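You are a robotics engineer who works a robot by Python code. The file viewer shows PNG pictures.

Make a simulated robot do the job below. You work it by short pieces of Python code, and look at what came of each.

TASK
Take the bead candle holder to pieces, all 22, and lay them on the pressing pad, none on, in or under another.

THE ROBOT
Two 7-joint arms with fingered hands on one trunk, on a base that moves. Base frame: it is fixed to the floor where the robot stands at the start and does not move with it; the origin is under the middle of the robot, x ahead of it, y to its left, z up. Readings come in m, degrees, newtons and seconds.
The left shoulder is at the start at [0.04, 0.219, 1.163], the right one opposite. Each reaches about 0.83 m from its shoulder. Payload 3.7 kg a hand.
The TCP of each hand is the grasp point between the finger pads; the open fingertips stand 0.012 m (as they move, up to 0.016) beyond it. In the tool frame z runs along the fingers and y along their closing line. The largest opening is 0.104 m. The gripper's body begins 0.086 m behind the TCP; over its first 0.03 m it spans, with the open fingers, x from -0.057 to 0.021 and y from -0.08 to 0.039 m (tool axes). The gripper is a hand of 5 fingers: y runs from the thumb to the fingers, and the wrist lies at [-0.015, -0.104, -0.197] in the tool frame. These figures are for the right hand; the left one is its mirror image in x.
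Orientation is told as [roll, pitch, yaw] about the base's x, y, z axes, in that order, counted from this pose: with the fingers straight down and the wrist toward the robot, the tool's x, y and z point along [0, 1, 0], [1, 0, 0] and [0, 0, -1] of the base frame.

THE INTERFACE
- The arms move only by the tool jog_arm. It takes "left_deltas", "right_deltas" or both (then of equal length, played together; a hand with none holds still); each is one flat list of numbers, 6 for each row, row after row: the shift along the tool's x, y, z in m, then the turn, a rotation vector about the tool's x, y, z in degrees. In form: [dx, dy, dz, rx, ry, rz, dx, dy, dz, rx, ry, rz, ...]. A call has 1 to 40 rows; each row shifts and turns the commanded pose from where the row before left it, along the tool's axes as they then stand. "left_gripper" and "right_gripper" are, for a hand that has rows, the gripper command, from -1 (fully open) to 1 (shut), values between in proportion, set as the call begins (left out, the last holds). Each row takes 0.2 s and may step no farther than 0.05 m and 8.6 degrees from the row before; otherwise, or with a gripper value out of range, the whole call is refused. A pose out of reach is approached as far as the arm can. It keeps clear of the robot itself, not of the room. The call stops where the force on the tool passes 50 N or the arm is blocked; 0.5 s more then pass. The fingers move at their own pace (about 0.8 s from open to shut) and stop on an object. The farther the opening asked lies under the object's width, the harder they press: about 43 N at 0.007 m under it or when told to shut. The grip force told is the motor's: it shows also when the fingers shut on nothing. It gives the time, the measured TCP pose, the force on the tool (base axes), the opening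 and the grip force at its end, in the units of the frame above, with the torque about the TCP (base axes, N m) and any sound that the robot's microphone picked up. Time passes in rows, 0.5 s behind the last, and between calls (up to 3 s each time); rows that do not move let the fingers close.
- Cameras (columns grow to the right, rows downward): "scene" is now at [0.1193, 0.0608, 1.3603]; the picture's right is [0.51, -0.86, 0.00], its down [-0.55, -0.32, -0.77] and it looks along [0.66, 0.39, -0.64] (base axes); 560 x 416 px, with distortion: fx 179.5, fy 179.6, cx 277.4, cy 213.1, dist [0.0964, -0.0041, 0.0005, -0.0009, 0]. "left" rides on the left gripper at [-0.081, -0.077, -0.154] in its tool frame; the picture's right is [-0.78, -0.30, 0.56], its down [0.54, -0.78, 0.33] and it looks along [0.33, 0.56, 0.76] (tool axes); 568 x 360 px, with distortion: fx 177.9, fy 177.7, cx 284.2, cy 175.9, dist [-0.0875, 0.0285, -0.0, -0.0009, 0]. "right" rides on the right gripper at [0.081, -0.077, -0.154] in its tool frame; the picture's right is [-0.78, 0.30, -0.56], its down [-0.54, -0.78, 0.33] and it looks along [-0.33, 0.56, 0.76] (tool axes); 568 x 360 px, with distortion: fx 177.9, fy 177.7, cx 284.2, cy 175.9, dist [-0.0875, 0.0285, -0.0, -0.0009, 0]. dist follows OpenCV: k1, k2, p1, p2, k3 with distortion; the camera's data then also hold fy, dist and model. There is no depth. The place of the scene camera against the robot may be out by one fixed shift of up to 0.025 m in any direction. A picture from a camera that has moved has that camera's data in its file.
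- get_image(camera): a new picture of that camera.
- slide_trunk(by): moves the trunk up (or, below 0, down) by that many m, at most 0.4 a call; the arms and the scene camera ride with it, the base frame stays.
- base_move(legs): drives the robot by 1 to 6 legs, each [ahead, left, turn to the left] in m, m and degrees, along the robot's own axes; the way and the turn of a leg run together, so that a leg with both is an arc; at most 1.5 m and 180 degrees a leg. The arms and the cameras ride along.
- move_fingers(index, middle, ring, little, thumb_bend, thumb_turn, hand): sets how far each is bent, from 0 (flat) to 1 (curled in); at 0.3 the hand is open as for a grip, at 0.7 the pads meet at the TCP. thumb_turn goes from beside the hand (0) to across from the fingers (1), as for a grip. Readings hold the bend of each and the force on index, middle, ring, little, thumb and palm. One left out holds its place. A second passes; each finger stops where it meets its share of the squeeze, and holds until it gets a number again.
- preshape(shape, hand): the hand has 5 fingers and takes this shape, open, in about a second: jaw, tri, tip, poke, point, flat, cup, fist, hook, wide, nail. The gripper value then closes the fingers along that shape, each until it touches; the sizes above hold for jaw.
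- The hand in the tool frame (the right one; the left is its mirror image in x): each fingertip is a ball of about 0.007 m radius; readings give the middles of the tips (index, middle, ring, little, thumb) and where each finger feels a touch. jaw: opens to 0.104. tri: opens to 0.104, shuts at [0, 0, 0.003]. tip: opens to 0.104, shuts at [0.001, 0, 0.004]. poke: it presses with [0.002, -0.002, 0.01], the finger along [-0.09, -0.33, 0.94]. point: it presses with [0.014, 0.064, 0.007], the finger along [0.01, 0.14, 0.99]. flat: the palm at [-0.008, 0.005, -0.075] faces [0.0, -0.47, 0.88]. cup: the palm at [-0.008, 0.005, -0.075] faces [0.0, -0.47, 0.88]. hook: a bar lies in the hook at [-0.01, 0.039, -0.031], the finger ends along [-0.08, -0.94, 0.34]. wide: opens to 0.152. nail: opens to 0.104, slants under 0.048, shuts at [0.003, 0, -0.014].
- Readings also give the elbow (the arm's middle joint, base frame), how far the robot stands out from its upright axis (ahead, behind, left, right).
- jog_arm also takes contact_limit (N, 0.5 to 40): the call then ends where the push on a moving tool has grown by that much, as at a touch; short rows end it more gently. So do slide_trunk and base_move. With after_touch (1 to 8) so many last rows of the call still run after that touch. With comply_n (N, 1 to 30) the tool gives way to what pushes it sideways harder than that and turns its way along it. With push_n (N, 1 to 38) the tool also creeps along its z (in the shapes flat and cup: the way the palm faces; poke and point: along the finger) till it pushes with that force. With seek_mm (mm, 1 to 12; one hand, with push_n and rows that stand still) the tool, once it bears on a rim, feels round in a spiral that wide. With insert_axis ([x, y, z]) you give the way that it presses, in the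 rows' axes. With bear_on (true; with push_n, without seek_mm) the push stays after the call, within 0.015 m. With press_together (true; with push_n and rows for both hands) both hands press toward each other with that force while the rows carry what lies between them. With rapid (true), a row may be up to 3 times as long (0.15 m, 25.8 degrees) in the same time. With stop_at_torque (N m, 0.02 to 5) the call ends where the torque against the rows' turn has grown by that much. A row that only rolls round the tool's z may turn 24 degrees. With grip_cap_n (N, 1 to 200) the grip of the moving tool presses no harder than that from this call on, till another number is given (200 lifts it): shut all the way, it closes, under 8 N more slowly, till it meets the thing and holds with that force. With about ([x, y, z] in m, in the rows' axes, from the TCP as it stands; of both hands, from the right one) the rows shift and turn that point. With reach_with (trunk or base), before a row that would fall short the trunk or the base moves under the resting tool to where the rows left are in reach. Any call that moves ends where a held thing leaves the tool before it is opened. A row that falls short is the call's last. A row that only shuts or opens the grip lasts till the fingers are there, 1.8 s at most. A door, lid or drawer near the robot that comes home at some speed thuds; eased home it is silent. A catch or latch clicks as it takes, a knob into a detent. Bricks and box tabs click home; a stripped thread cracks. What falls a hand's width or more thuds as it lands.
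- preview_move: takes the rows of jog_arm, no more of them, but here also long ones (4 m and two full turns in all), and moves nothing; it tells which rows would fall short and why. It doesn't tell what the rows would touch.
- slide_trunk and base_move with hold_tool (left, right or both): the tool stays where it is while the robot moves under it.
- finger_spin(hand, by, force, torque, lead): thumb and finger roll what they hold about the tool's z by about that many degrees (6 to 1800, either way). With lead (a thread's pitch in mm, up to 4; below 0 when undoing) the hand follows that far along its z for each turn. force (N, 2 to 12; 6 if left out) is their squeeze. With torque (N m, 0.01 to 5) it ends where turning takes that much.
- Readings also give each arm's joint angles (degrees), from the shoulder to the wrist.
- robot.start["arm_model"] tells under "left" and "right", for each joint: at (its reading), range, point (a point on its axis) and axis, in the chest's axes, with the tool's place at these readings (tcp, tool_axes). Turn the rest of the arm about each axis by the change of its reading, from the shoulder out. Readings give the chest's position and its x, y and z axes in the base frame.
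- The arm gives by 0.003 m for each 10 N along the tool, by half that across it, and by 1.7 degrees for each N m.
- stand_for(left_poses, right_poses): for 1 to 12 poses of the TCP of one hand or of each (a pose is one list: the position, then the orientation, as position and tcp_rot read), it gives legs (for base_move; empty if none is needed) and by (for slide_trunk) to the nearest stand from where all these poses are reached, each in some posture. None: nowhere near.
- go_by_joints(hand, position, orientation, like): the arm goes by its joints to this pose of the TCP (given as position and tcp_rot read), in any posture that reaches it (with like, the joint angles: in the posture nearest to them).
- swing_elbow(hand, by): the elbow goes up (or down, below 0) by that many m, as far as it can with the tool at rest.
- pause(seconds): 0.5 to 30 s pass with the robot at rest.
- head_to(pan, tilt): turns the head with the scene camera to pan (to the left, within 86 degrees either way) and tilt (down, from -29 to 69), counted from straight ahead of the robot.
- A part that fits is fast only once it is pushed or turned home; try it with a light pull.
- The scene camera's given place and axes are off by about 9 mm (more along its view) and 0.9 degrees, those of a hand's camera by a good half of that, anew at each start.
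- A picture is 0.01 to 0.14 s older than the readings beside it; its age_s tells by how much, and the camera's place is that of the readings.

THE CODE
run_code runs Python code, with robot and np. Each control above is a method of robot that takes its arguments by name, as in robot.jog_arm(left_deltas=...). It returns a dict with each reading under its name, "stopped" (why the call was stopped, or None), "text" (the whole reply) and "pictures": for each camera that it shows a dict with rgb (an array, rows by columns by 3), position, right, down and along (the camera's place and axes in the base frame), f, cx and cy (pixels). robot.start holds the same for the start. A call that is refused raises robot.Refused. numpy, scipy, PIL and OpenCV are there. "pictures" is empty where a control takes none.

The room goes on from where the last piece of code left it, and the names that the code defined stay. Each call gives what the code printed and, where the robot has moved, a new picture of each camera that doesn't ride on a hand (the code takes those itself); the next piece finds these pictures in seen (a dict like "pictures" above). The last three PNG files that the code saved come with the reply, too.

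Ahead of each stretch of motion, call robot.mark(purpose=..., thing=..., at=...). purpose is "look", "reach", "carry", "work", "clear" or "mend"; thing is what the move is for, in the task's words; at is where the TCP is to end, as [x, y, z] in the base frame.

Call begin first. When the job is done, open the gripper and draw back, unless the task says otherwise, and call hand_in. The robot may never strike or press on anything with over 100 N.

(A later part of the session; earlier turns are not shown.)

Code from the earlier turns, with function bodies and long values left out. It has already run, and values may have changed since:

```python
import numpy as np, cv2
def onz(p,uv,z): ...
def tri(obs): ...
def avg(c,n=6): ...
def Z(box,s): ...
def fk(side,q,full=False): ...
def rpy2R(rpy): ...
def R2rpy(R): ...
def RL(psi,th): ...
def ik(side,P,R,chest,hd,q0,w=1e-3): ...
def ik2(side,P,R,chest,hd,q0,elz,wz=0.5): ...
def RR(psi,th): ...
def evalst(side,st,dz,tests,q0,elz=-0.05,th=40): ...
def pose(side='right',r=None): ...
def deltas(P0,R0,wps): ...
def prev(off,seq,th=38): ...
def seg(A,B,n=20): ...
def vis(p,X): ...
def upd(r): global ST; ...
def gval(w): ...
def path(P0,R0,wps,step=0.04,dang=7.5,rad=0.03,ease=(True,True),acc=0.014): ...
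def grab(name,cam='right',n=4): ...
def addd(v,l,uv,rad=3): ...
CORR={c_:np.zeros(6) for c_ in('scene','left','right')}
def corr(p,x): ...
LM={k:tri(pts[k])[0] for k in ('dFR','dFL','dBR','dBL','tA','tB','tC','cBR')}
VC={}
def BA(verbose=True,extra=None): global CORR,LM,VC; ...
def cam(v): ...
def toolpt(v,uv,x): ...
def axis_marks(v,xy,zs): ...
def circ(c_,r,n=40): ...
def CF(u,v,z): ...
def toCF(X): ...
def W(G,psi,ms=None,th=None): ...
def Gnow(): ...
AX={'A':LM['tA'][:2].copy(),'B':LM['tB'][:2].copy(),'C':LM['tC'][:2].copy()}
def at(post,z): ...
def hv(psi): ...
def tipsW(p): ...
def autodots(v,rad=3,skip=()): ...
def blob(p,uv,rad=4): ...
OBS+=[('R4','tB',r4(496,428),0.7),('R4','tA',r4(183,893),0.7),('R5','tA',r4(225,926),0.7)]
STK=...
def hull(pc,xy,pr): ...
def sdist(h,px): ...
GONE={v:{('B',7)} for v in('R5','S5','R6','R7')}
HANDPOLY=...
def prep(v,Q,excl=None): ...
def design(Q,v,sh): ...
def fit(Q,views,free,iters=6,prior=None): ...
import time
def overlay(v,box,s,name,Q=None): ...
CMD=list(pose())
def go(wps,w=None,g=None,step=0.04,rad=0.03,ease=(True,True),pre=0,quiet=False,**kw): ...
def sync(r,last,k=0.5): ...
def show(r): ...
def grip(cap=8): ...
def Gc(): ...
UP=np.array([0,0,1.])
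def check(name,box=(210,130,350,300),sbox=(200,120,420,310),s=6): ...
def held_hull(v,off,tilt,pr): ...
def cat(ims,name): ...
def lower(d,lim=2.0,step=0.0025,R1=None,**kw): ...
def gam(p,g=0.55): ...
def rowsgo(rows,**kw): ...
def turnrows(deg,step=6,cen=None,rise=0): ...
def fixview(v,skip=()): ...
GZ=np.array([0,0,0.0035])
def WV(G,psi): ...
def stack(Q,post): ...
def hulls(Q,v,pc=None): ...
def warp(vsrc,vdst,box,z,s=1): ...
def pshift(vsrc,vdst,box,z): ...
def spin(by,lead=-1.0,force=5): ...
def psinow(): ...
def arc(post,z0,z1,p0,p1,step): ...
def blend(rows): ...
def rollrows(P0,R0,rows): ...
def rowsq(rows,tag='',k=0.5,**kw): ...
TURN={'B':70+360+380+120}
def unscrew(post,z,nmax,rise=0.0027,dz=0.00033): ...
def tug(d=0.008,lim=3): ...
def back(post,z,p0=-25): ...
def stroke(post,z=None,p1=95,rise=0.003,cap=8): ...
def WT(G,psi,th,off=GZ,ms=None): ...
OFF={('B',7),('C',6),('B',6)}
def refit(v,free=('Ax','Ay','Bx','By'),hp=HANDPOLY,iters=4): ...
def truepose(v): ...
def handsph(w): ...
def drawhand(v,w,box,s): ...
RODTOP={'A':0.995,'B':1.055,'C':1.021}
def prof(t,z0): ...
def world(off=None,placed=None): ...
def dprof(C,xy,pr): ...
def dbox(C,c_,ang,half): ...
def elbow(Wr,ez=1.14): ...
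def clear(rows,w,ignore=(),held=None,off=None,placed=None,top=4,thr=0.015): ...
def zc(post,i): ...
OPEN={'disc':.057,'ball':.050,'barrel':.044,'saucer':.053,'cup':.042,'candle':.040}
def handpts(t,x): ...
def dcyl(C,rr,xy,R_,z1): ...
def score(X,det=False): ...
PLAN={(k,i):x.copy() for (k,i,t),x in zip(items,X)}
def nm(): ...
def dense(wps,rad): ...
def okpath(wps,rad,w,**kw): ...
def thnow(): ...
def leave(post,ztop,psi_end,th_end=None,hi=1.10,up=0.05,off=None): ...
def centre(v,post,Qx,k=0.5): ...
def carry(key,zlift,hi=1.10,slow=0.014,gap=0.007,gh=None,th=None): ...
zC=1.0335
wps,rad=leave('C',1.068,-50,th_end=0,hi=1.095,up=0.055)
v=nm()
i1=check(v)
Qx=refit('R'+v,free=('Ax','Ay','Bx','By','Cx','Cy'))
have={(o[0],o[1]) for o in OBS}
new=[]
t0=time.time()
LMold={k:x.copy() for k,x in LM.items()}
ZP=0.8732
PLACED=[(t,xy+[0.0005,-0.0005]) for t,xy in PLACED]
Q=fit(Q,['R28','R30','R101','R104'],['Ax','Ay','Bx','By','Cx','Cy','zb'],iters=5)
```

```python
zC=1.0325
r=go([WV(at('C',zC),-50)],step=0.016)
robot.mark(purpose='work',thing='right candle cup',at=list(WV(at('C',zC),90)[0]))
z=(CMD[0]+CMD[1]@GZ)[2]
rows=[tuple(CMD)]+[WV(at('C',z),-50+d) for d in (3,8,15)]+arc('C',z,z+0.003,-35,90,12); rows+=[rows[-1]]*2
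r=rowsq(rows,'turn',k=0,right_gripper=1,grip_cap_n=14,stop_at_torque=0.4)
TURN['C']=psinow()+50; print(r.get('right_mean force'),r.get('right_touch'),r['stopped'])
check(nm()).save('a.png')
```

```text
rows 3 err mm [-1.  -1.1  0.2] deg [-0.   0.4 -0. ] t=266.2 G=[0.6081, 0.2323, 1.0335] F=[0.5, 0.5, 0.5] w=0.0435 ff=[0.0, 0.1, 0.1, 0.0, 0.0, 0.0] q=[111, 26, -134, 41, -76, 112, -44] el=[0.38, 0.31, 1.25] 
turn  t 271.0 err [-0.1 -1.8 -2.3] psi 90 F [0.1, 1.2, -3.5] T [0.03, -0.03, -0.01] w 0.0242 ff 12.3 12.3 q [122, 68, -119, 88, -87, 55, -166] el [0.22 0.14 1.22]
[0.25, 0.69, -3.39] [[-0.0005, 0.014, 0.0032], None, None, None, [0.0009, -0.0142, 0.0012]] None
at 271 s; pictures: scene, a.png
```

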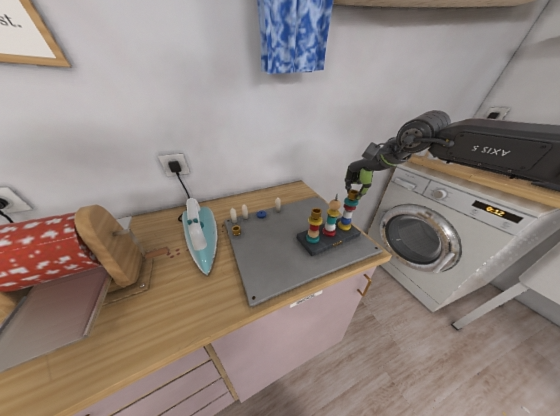

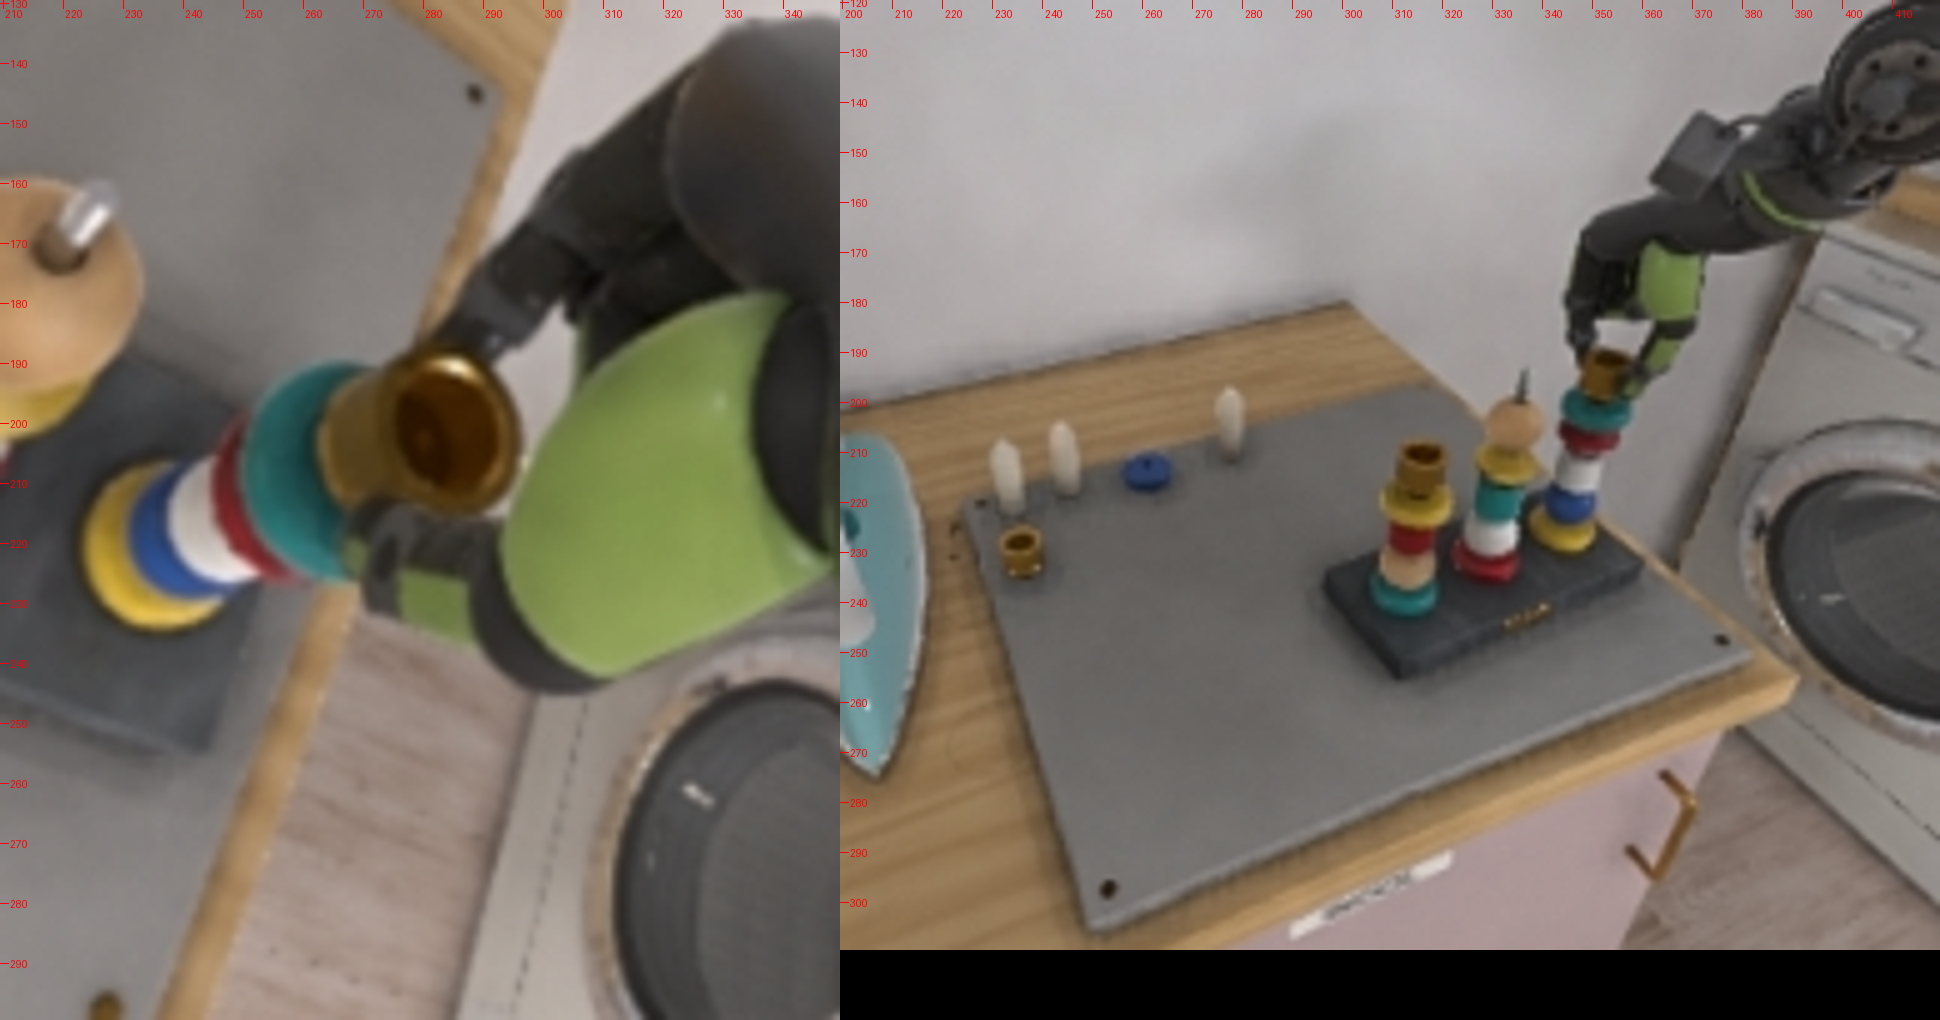

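```python
def unscrew(post,z,nmax,p0,p1,rise=0.0034):
    for i in range(nmax):
        z+=(p1-p0)/360*0.001
        back(post,z,p0)
        r=stroke(post,p1=p1,rise=rise); TURN[post]+=p1-p0
        mf=np.array(r['right_mean force']); print('   total',round(TURN[post]),'mean F',mf,'touch',r['right_touch'][0],r['right_touch'][4])
        if r['stopped'] or mf[2]>-1.5 or r['right_width']<0.018: break
    return z,r
zC,r=unscrew('C',zC,4,-50,90)
check(nm()).save('a.png')
```

```text
back  t 274.7 err [ 1.2 -0.8  0.6] psi -50 F [0.2, -0.1, -0.4] T [0.0, 0.0, 0.03] w 0.0423 ff 0.0 0.0 q [108, 28, -122, 41, -87, 116, -42] el [0.38 0.29 1.24]
turn  t 278.7 err [ 1.  -1.3 -1.9] psi 90 F [1.8, 0.8, -2.1] T [0.0, -0.05, 0.0] w 0.0229 ff 7.8 7.5 q [118, 69, -114, 88, -89, 57, -166] el [0.22 0.14 1.22]
   total 280 mean F [ 0.47  0.71 -2.16] touch [0.0008, 0.0141, 0.0038] [0.0007, -0.0153, 0.0027]
back  t 282.4 err [ 0.3  0.3 -1.1] psi -50 F [0.2, -0.1, 0.8] T [-0.02, -0.02, -0.01] w 0.0392 ff 0.1 0.0 q [108, 28, -124, 41, -84, 115, -43] el [0.38 0.29 1.24]
turn  t 286.6 err [ 0.8 -1.3 -1.6] psi 90 F [1.9, -0.1, -4.2] T [0.01, -0.05, -0.01] w 0.0197 ff 8.9 7.3 q [118, 69, -114, 88, -89, 57, -166] el [0.22 0.14 1.22]
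   total 420 mean F [ 1.2   1.02 -4.74] touch [0.0013, 0.0135, 0.0043] [-0.001, -0.0151, 0.0035]
back  t 290.8 err [ 0.  -0.1  0.9] psi -50 F [0.1, 0.4, 0.0] T [0.0, 0.0, 0.03] w 0.0409 ff 0.0 0.0 q [108, 28, -124, 41, -84, 115, -43] el [0.38 0.29 1.24]
turn  t 295.0 err [ 1.1  0.2 -1.9] psi 90 F [0.9, -1.5, -3.2] T [0.0, -0.01, -0.06] w 0.0209 ff 8.6 6.9 q [118, 69, -114, 88, -89, 57, -166] el [0.22 0.14 1.22]
   total 560 mean F [ 1.06 -0.6  -3.17] touch [0.0017, 0.0139, 0.0042] [0.0004, -0.0157, 0.0024]
back  t 299.3 err [ 0.3  0.5 -0.9] psi -50 F [0.2, 0.6, -0.1] T [-0.01, -0.04, 0.01] w 0.0424 ff 0.1 0.0 q [108, 28, -124, 41, -85, 115, -43] el [0.38 0.29 1.24]
turn  t 303.7 err [-0.3 -0.8 -2.2] psi 90 F [-1.2, 1.3, -4.3] T [0.02, 0.02, -0.02] w 0.0232 ff 6.3 7.3 q [118, 69, -114, 88, -89, 57, -166] el [0.22 0.14 1.22]
   total 700 mean F [-1.65  1.35 -3.27] touch [0.0002, 0.015, 0.0042] [0.0007, -0.0137, 0.0026]
at 304 s; pictures: scene, a.png
```

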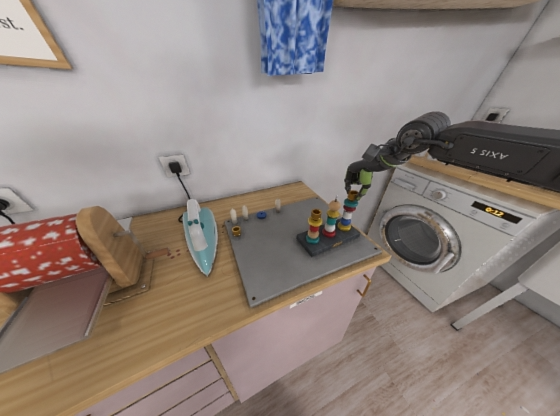

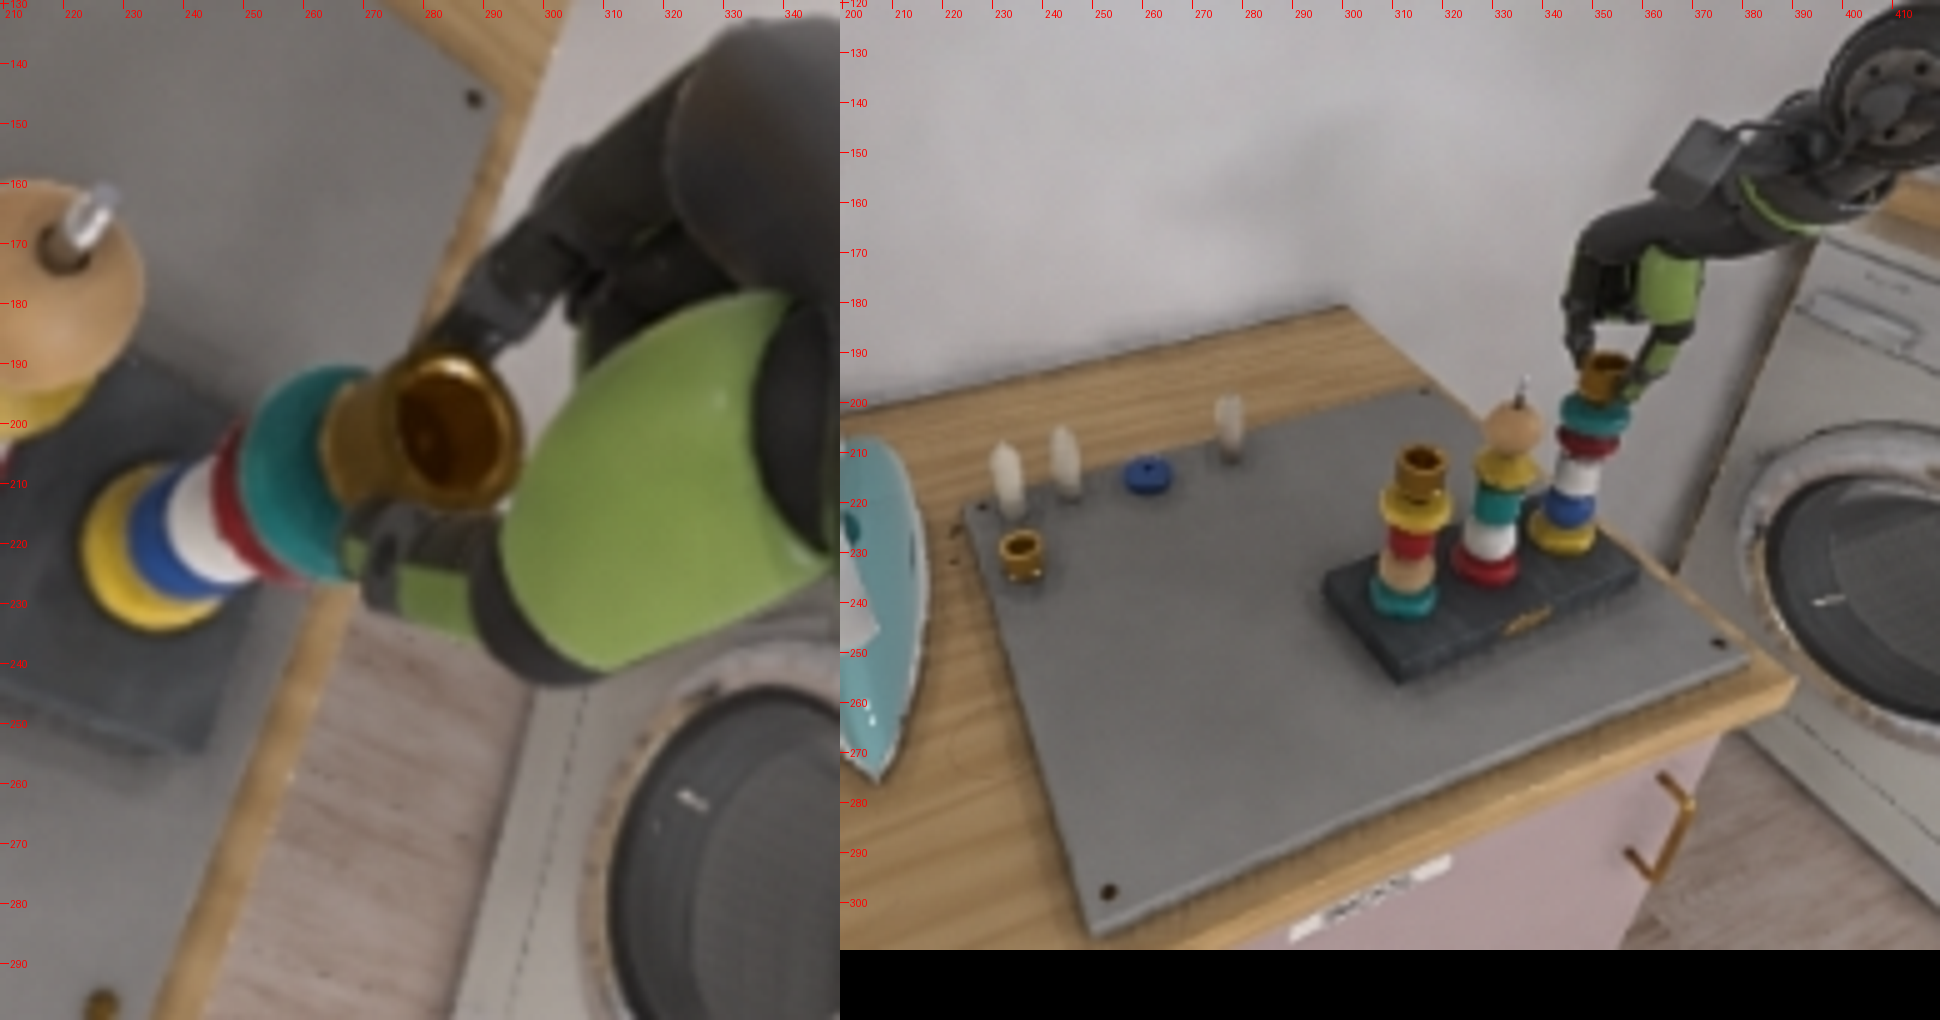

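```python
def unscrew(post,z,nmax,p0,p1,rise=0.0034):
    for i in range(nmax):
        z+=(p1-p0)/360*0.001
        back(post,z,p0)
        r=stroke(post,p1=p1,rise=rise); TURN[post]+=p1-p0
        mf=np.array(r['right_mean force']); print('   total',round(TURN[post]),'mean F',mf,'touch',r['right_touch'][0],r['right_touch'][4])
        if r['stopped'] or mf[2]>-1.6 or r['right_width']<0.012: break
    return z,r
zC,r=unscrew('C',zC,5,-50,90)
check(nm()).save('a.png')
```

```text
back  t 308.2 err [ 1.3 -0.   0.2] psi -50 F [-0.2, 0.6, -0.2] T [0.04, 0.03, -0.01] w 0.0424 ff 0.1 0.0 q [108, 28, -124, 41, -85, 115, -43] el [0.38 0.29 1.24]
turn  t 312.4 err [ 0.2 -2.1 -2.8] psi 90 F [-1.0, -1.4, -2.2] T [0.0, -0.04, -0.09] w 0.0232 ff 6.8 7.1 q [120, 69, -116, 88, -88, 56, -166] el [0.22 0.14 1.22]
   total 840 mean F [-0.11 -0.63 -2.79] touch [0.001, 0.0154, 0.0035] [0.0009, -0.0137, 0.003]
back  t 316.2 err [ 0.3 -0.2  1.9] psi -50 F [-0.1, -0.7, 0.5] T [-0.01, 0.01, 0.02] w 0.0399 ff 0.0 0.1 q [108, 28, -123, 42, -85, 115, -42] el [0.38 0.29 1.24]
turn  t 320.4 err [-0.2 -1.  -3.6] psi 90 F [2.5, -0.3, -2.7] T [0.03, -0.02, -0.04] w 0.0208 ff 9.3 6.8 q [120, 69, -116, 88, -88, 56, -166] el [0.22 0.14 1.22]
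   total 980 mean F [ 2.05 -0.38 -3.04] touch [-0.0003, 0.0141, 0.0042] [-0.0016, -0.0145, 0.0028]
back  t 323.9 err [-0.7  0.8 -0.6] psi -50 F [0.4, -0.2, -0.3] T [-0.03, 0.01, 0.0] w 0.0424 ff 0.0 0.0 q [108, 28, -123, 42, -85, 115, -42] el [0.38 0.3  1.25]
turn  t 328.9 err [-0.2 -0.9  0.2] psi 90 F [0.3, -0.5, -1.0] T [0.01, 0.02, 0.01] w 0.0212 ff 7.7 7.2 q [121, 68, -117, 88, -88, 56, -166] el [0.22 0.14 1.22]
   total 1120 mean F [ 0.5  -0.01 -0.53] touch [0.0012, 0.0143, 0.0038] [-0.0005, -0.0137, 0.0034]
at 329 s; pictures: scene, a.png
```

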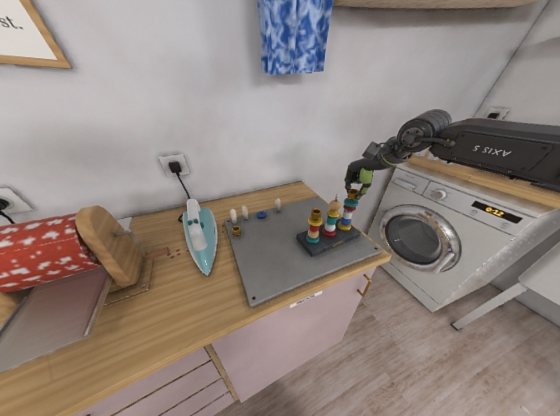

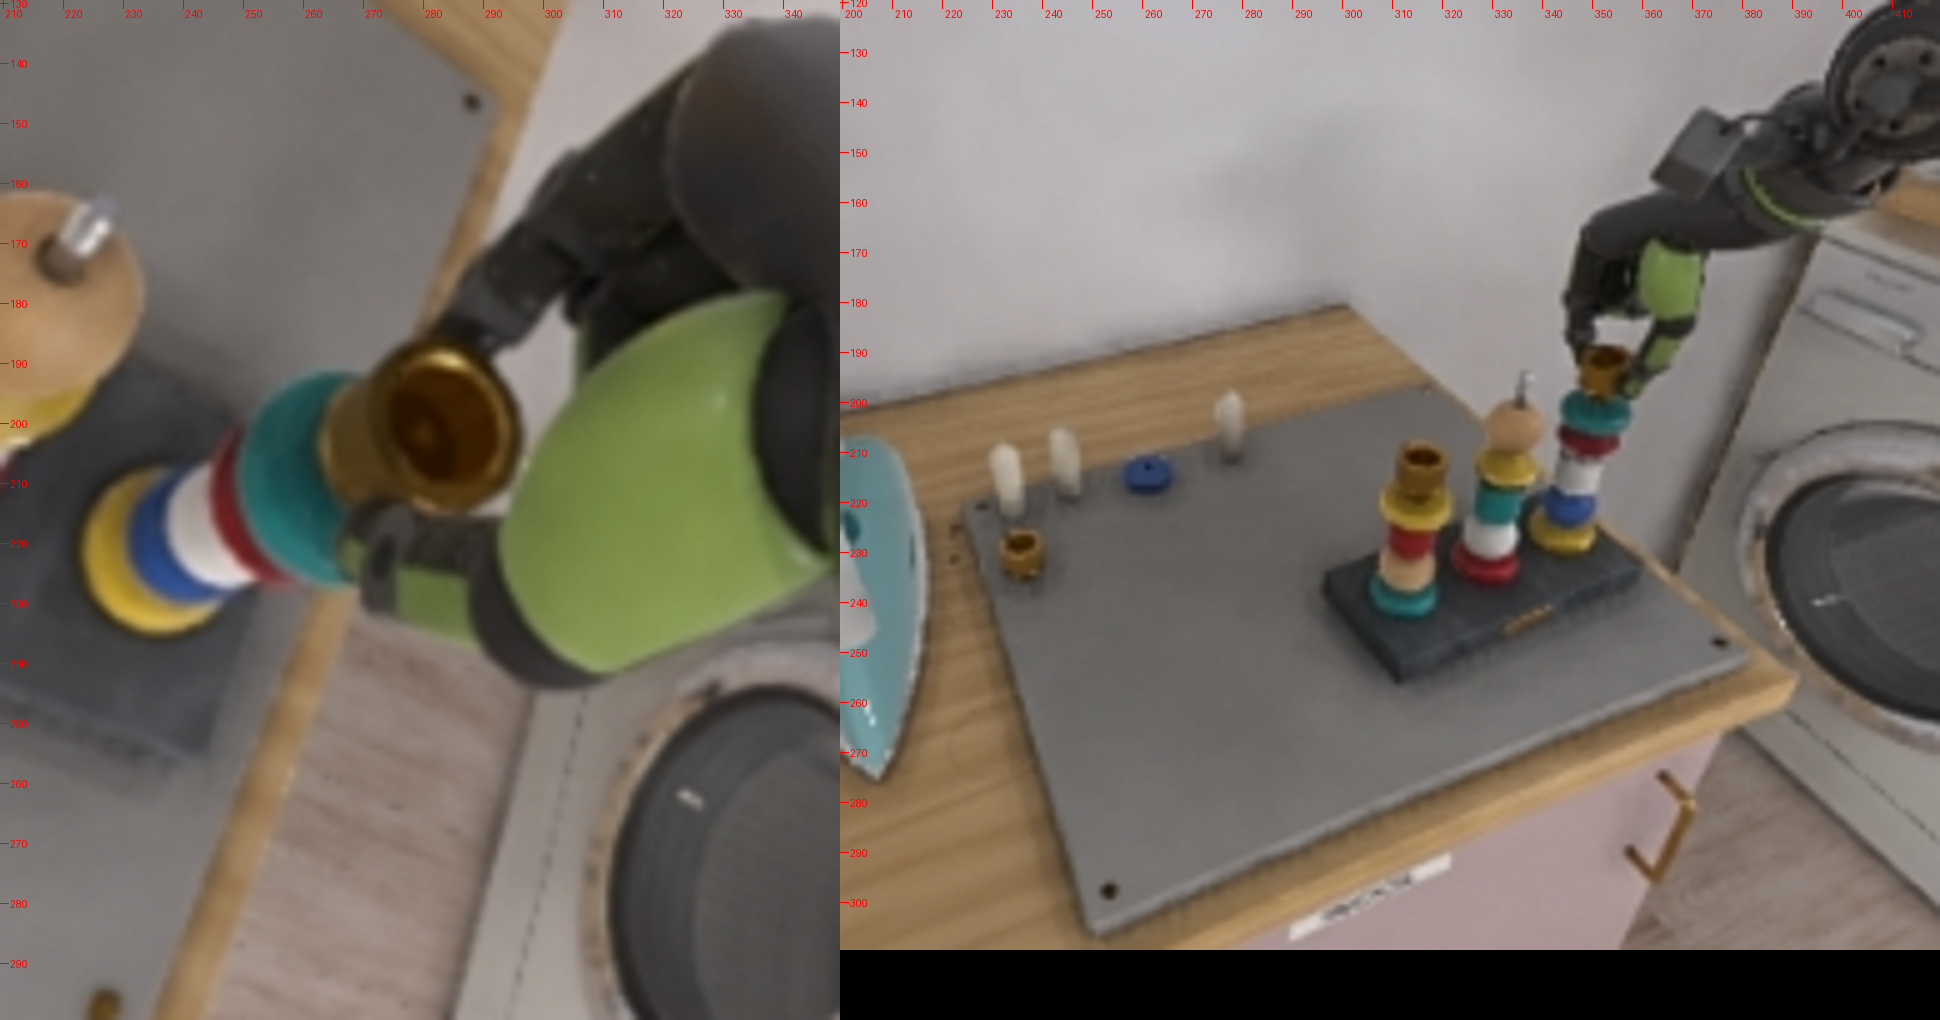

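```python
OFF.add(('C',5))
PLAN[('C',5)]=np.array([0.197,0.411,68]); T=CF(0.197,0.411,ZP+0.020+0.007)
robot.mark(purpose='carry',thing='right candle cup',at=list(WV(T,68)[0]))
r=go([(CMD[0]+0.014*UP,CMD[1])],step=0.005,ease=(True,False),contact_limit=3.5)
assert not r['stopped']
Gn=CMD[0]+CMD[1]@GZ
wps=[WT(np.r_[Gn[:2],1.105],88,0),WT(CF(0.16,0.27,1.10),76,0),WT(T+0.07*UP,68,0),WT(T,68,0)]; rad=[0.035,0.06,0.04]
c_=okpath(wps,rad,0.03,ignore=('pad','rodC','C4disc'),held=(0.019,-0.004),thr=0.03)
print(clear([WV(T-0.007*UP,68)],0.042,ignore=('pad',),thr=0.03))
assert c_==[] or c_[0][0]>8
r=go(wps,rad=rad)
i1=check(nm())
r=lower(0.016); PLACED.append(('cup',Gnow()[:2]))
i1.save('a.png'); check(nm()).save('b.png')
```

```text
rows 3 err mm [-1.2  0.5 -0.1] deg [-0.1 -0.1  0.1] t=330.0 G=[0.6064, 0.2319, 1.0532] F=[-0.7, 0.2, -1.1] w=0.0212 ff=[7.8, 0.1, 0.0, 0.0, 7.6, 0.1] q=[122, 68, -116, 87, -87, 58, -167] el=[0.22, 0.14, 1.23] 
   clear [(14, 'p2cup', 'index'), (29, 'rodB', 'held')]
[(8, 'p2cup', 'index'), (27, 'iron', 'cam')]
rows 16 err mm [-0.3  0.9  2. ] deg [-0.   0.2  0.1] t=334.3 G=[0.6589, 0.6046, 0.903] F=[-0.1, 0.2, -1.1] w=0.0219 ff=[8.5, 0.0, 0.0, 0.0, 8.4, 0.0] q=[100, 11, -118, 79, -115, 65, -84] el=[0.41, 0.39, 1.21] 
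STOP: stopped in row 7 (right hand): the force on the tool changed by as much as was asked; the commanded pose now l t=336.4 G=[0.6575, 0.6038, 0.8903] F=[-0.1, -0.4, 1.4] w=0.0227 ff=[7.5, 0.1, 0.0, 0.0, 7.7, 0.0] q=[99, 11, -118, 78, -116, 64, -84] el=[0.42, 0.39, 1.21]
at 336 s; pictures: scene, a.png, b.png
```

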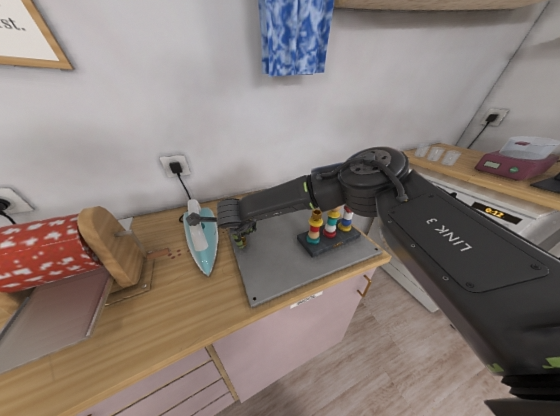

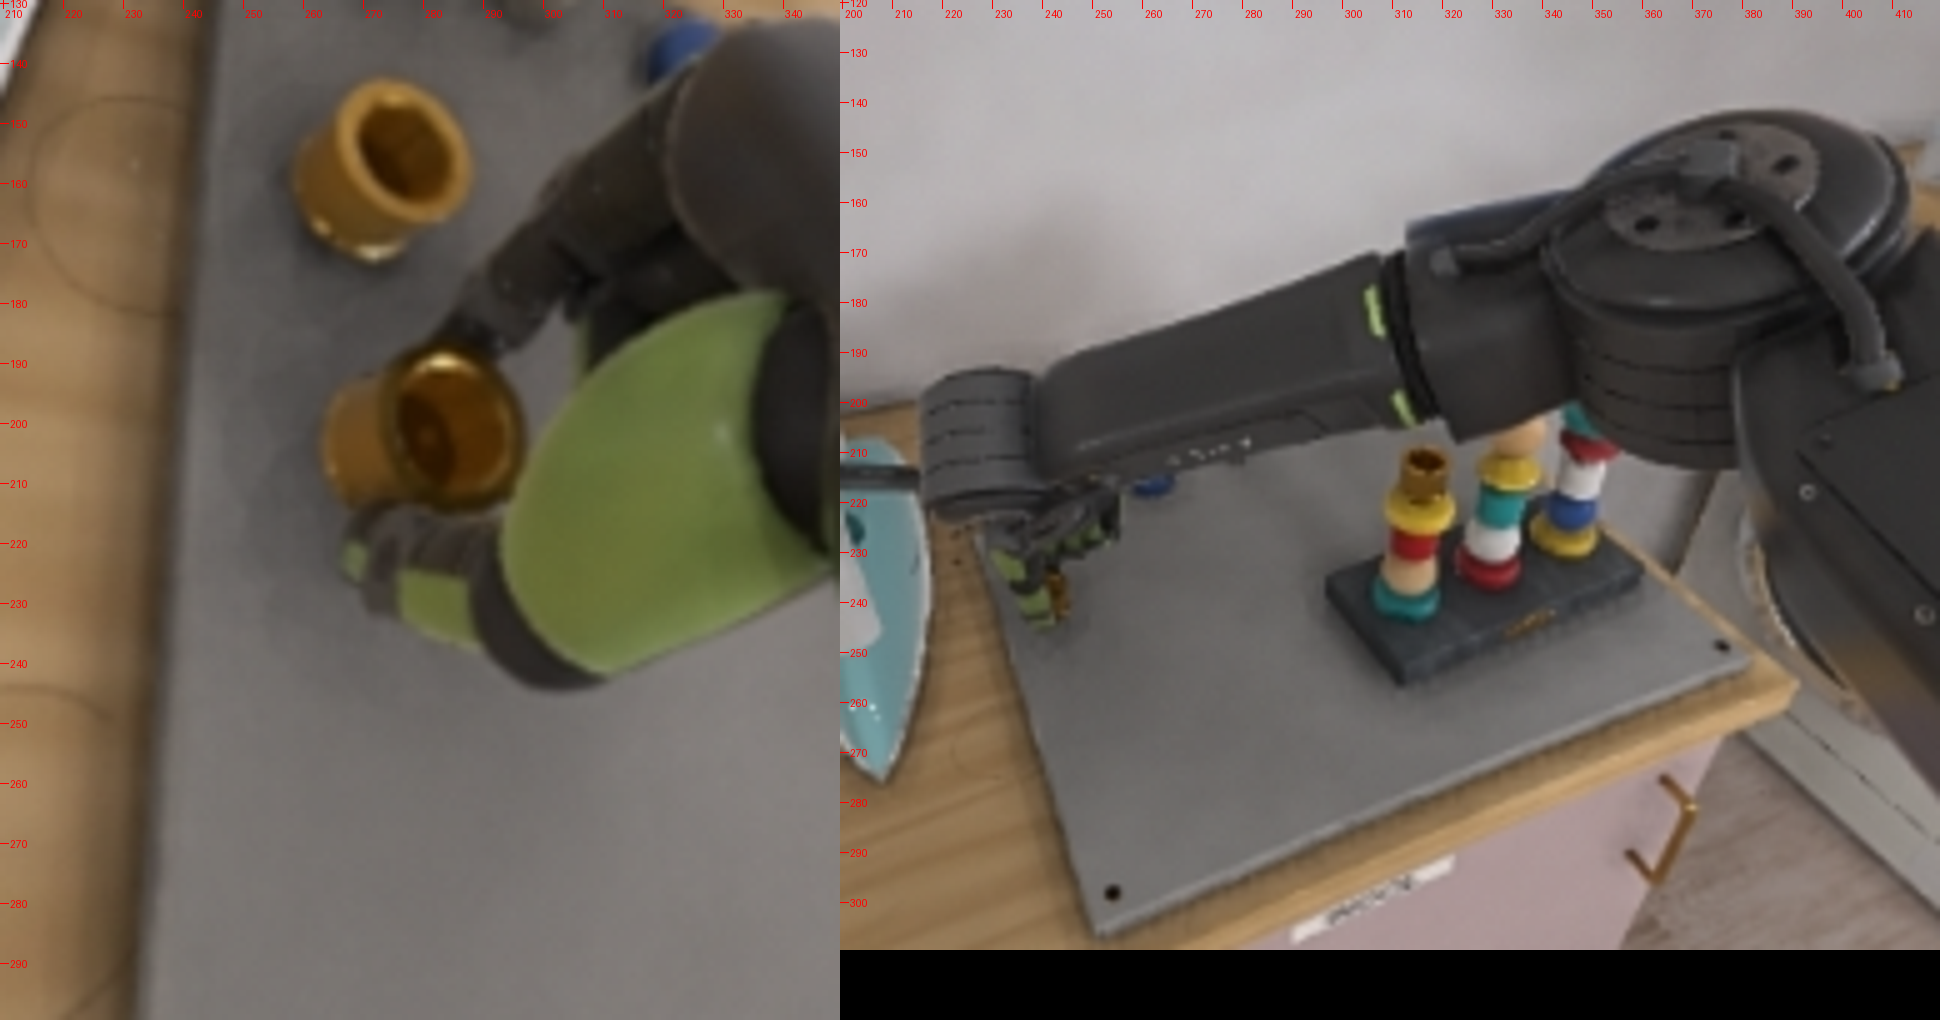

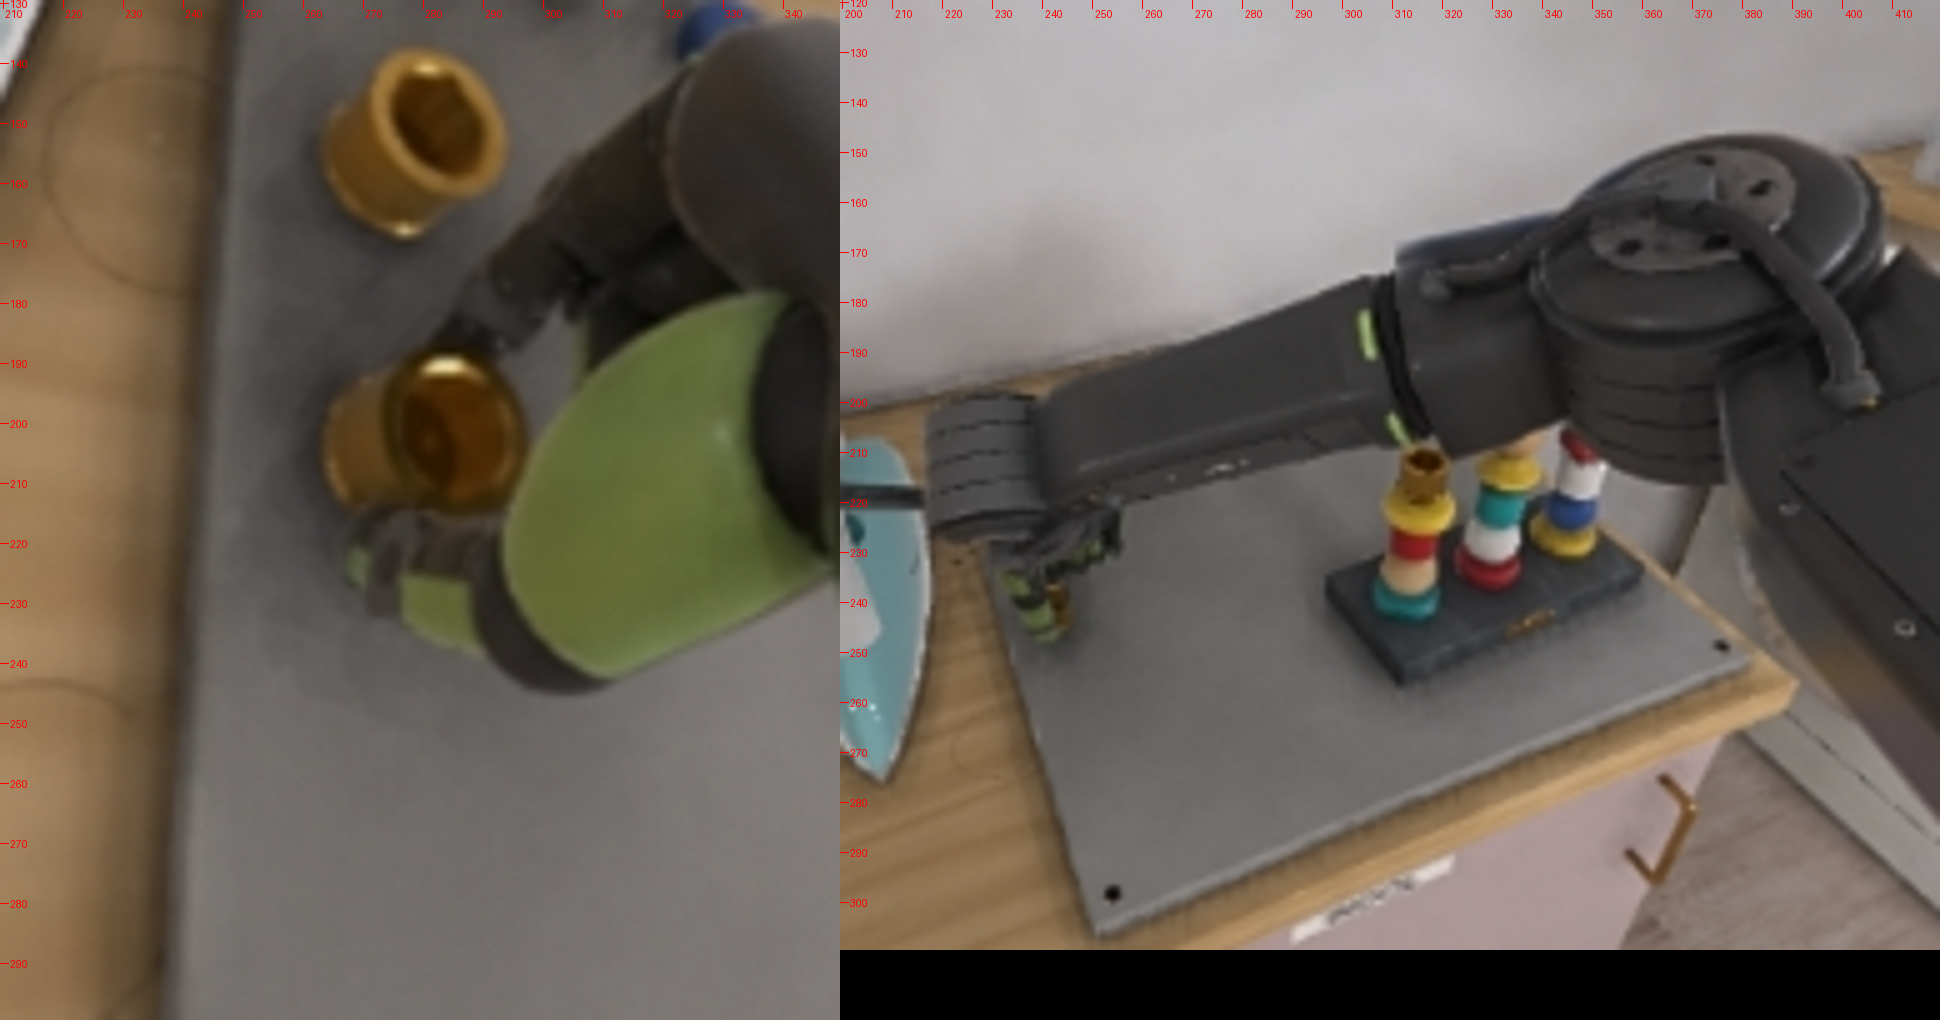

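```python
NAME={('C',4):'teal disc bead, right rod',('C',3):'red double-cone bead, right rod',('C',2):'white barrel bead, right rod',('C',1):'blue ball bead, right rod',('C',0):'yellow disc bead, right rod',
('B',4):'wooden ball bead, middle rod',('B',3):'yellow double-cone bead, middle rod',('B',2):'teal barrel bead, middle rod',('B',1):'white ball bead, middle rod',('B',0):'red disc bead, middle rod',
('A',4):'left candle cup',('A',3):'yellow disc bead, left rod',('A',2):'red barrel bead, left rod',('A',1):'wooden ball bead, left rod',('A',0):'teal disc bead, left rod'}
GP={'A':31,'B':31,'C':36}
def approach(key,relw,hi=1.085,above=0.018,up=0.05):
    k,i=key; ps=GP[k]
    robot.mark(purpose='reach',thing=NAME[key],at=list(W(at(k,zc(k,i)),ps)[0]))
    wps,rad=leave(k,RODTOP[k]+above,ps,hi=hi,up=up)
    c_=okpath(wps,rad,relw,ignore=('pad',f'p{len(PLACED)-1}{PLACED[-1][0]}'))
    assert c_==[] or c_[0][0]>=6
    r=go(wps,w=relw,pre=1,rad=rad); assert not r['stopped']
    v=nm(); im=check(v); GONE['R'+v]=set(OFF); fixview('R'+v); prep('R'+v,Q,HANDPOLY)
    fr=[a_+b_ for a_ in 'ABC' for b_ in 'xy']
    import io,contextlib
    with contextlib.redirect_stdout(io.StringIO()): Qx=fit(Q,['R'+v],fr,iters=4)
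    print('   rods moved mm',{a_:((np.array([Qx[a_+'x'],Qx[a_+'y']])-AX[a_])*1000).round(1).tolist() for a_ in 'ABC'})
    return v,Qx,im
def take(key,v,Qx,dz=0.0,cap=8):
    k,i=key; t=STK[k][i]; xy=centre('R'+v,k,Qx)
    zt=(truepose('R'+v)[0]-CMD[0])[2]
    z=zc(k,i)+dz-0.5*zt
    r=go([W(np.r_[xy,z],GP[k])],w=OPEN[t],step=0.025); assert not r['stopped']
    r=grip(cap); print('   touch',r.get('right_touch'))
    return check(nm())
v,Qx,im=approach(('C',4),0.042); im.save('a.png')
take(('C',4),v,Qx).save('b.png')
```

```text
clear []
rows 18 err mm [ 0.1 -0.7  0.6] deg [ 0.1 -0.1 -0. ] t=341.9 G=[0.6088, 0.2314, 1.0396] F=[0.4, 0.4, 0.3] w=0.0413 ff=[0.0, 0.0, 0.0, 0.1, 0.1, 0.0] q=[115, 80, -113, 105, -120, 52, -83] el=[0.17, 0.12, 1.19] 
   rods moved mm {'A': [-0.2, -0.8], 'B': [-0.5, -0.6], 'C': [-0.8, -0.6]}
   piece from pinch mm [-1.3  0.3] aim-axis [-0.6 -0. ]
rows 3 err mm [ 0.7 -0.2  0.3] deg [ 0.1 -0.1 -0. ] t=342.9 G=[0.6088, 0.2319, 1.0073] F=[0.0, 0.5, -0.2] w=0.0567 ff=[0.0, 0.0, 0.0, 0.1, 0.1, 0.1] q=[111, 80, -114, 106, -124, 48, -79] el=[0.17, 0.12, 1.19] 
t=344.4 G=[0.6091, 0.2315, 1.0072] F=[0.6, -0.3, -0.3] w=0.0387 ff=[7.3, 0.0, 0.1, 0.0, 7.0, 0.0] q=[111, 80, -114, 106, -124, 48, -79] el=[0.17, 0.12, 1.19] 
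   tips [-0.0001, 0.0247, 0.0039] [0.0, -0.0287, 0.0038]
   touch [[0.0, 0.0203, 0.0045], None, None, None, [-0.0011, -0.0234, 0.0017]]
at 344 s; pictures: scene, a.png, b.png
```

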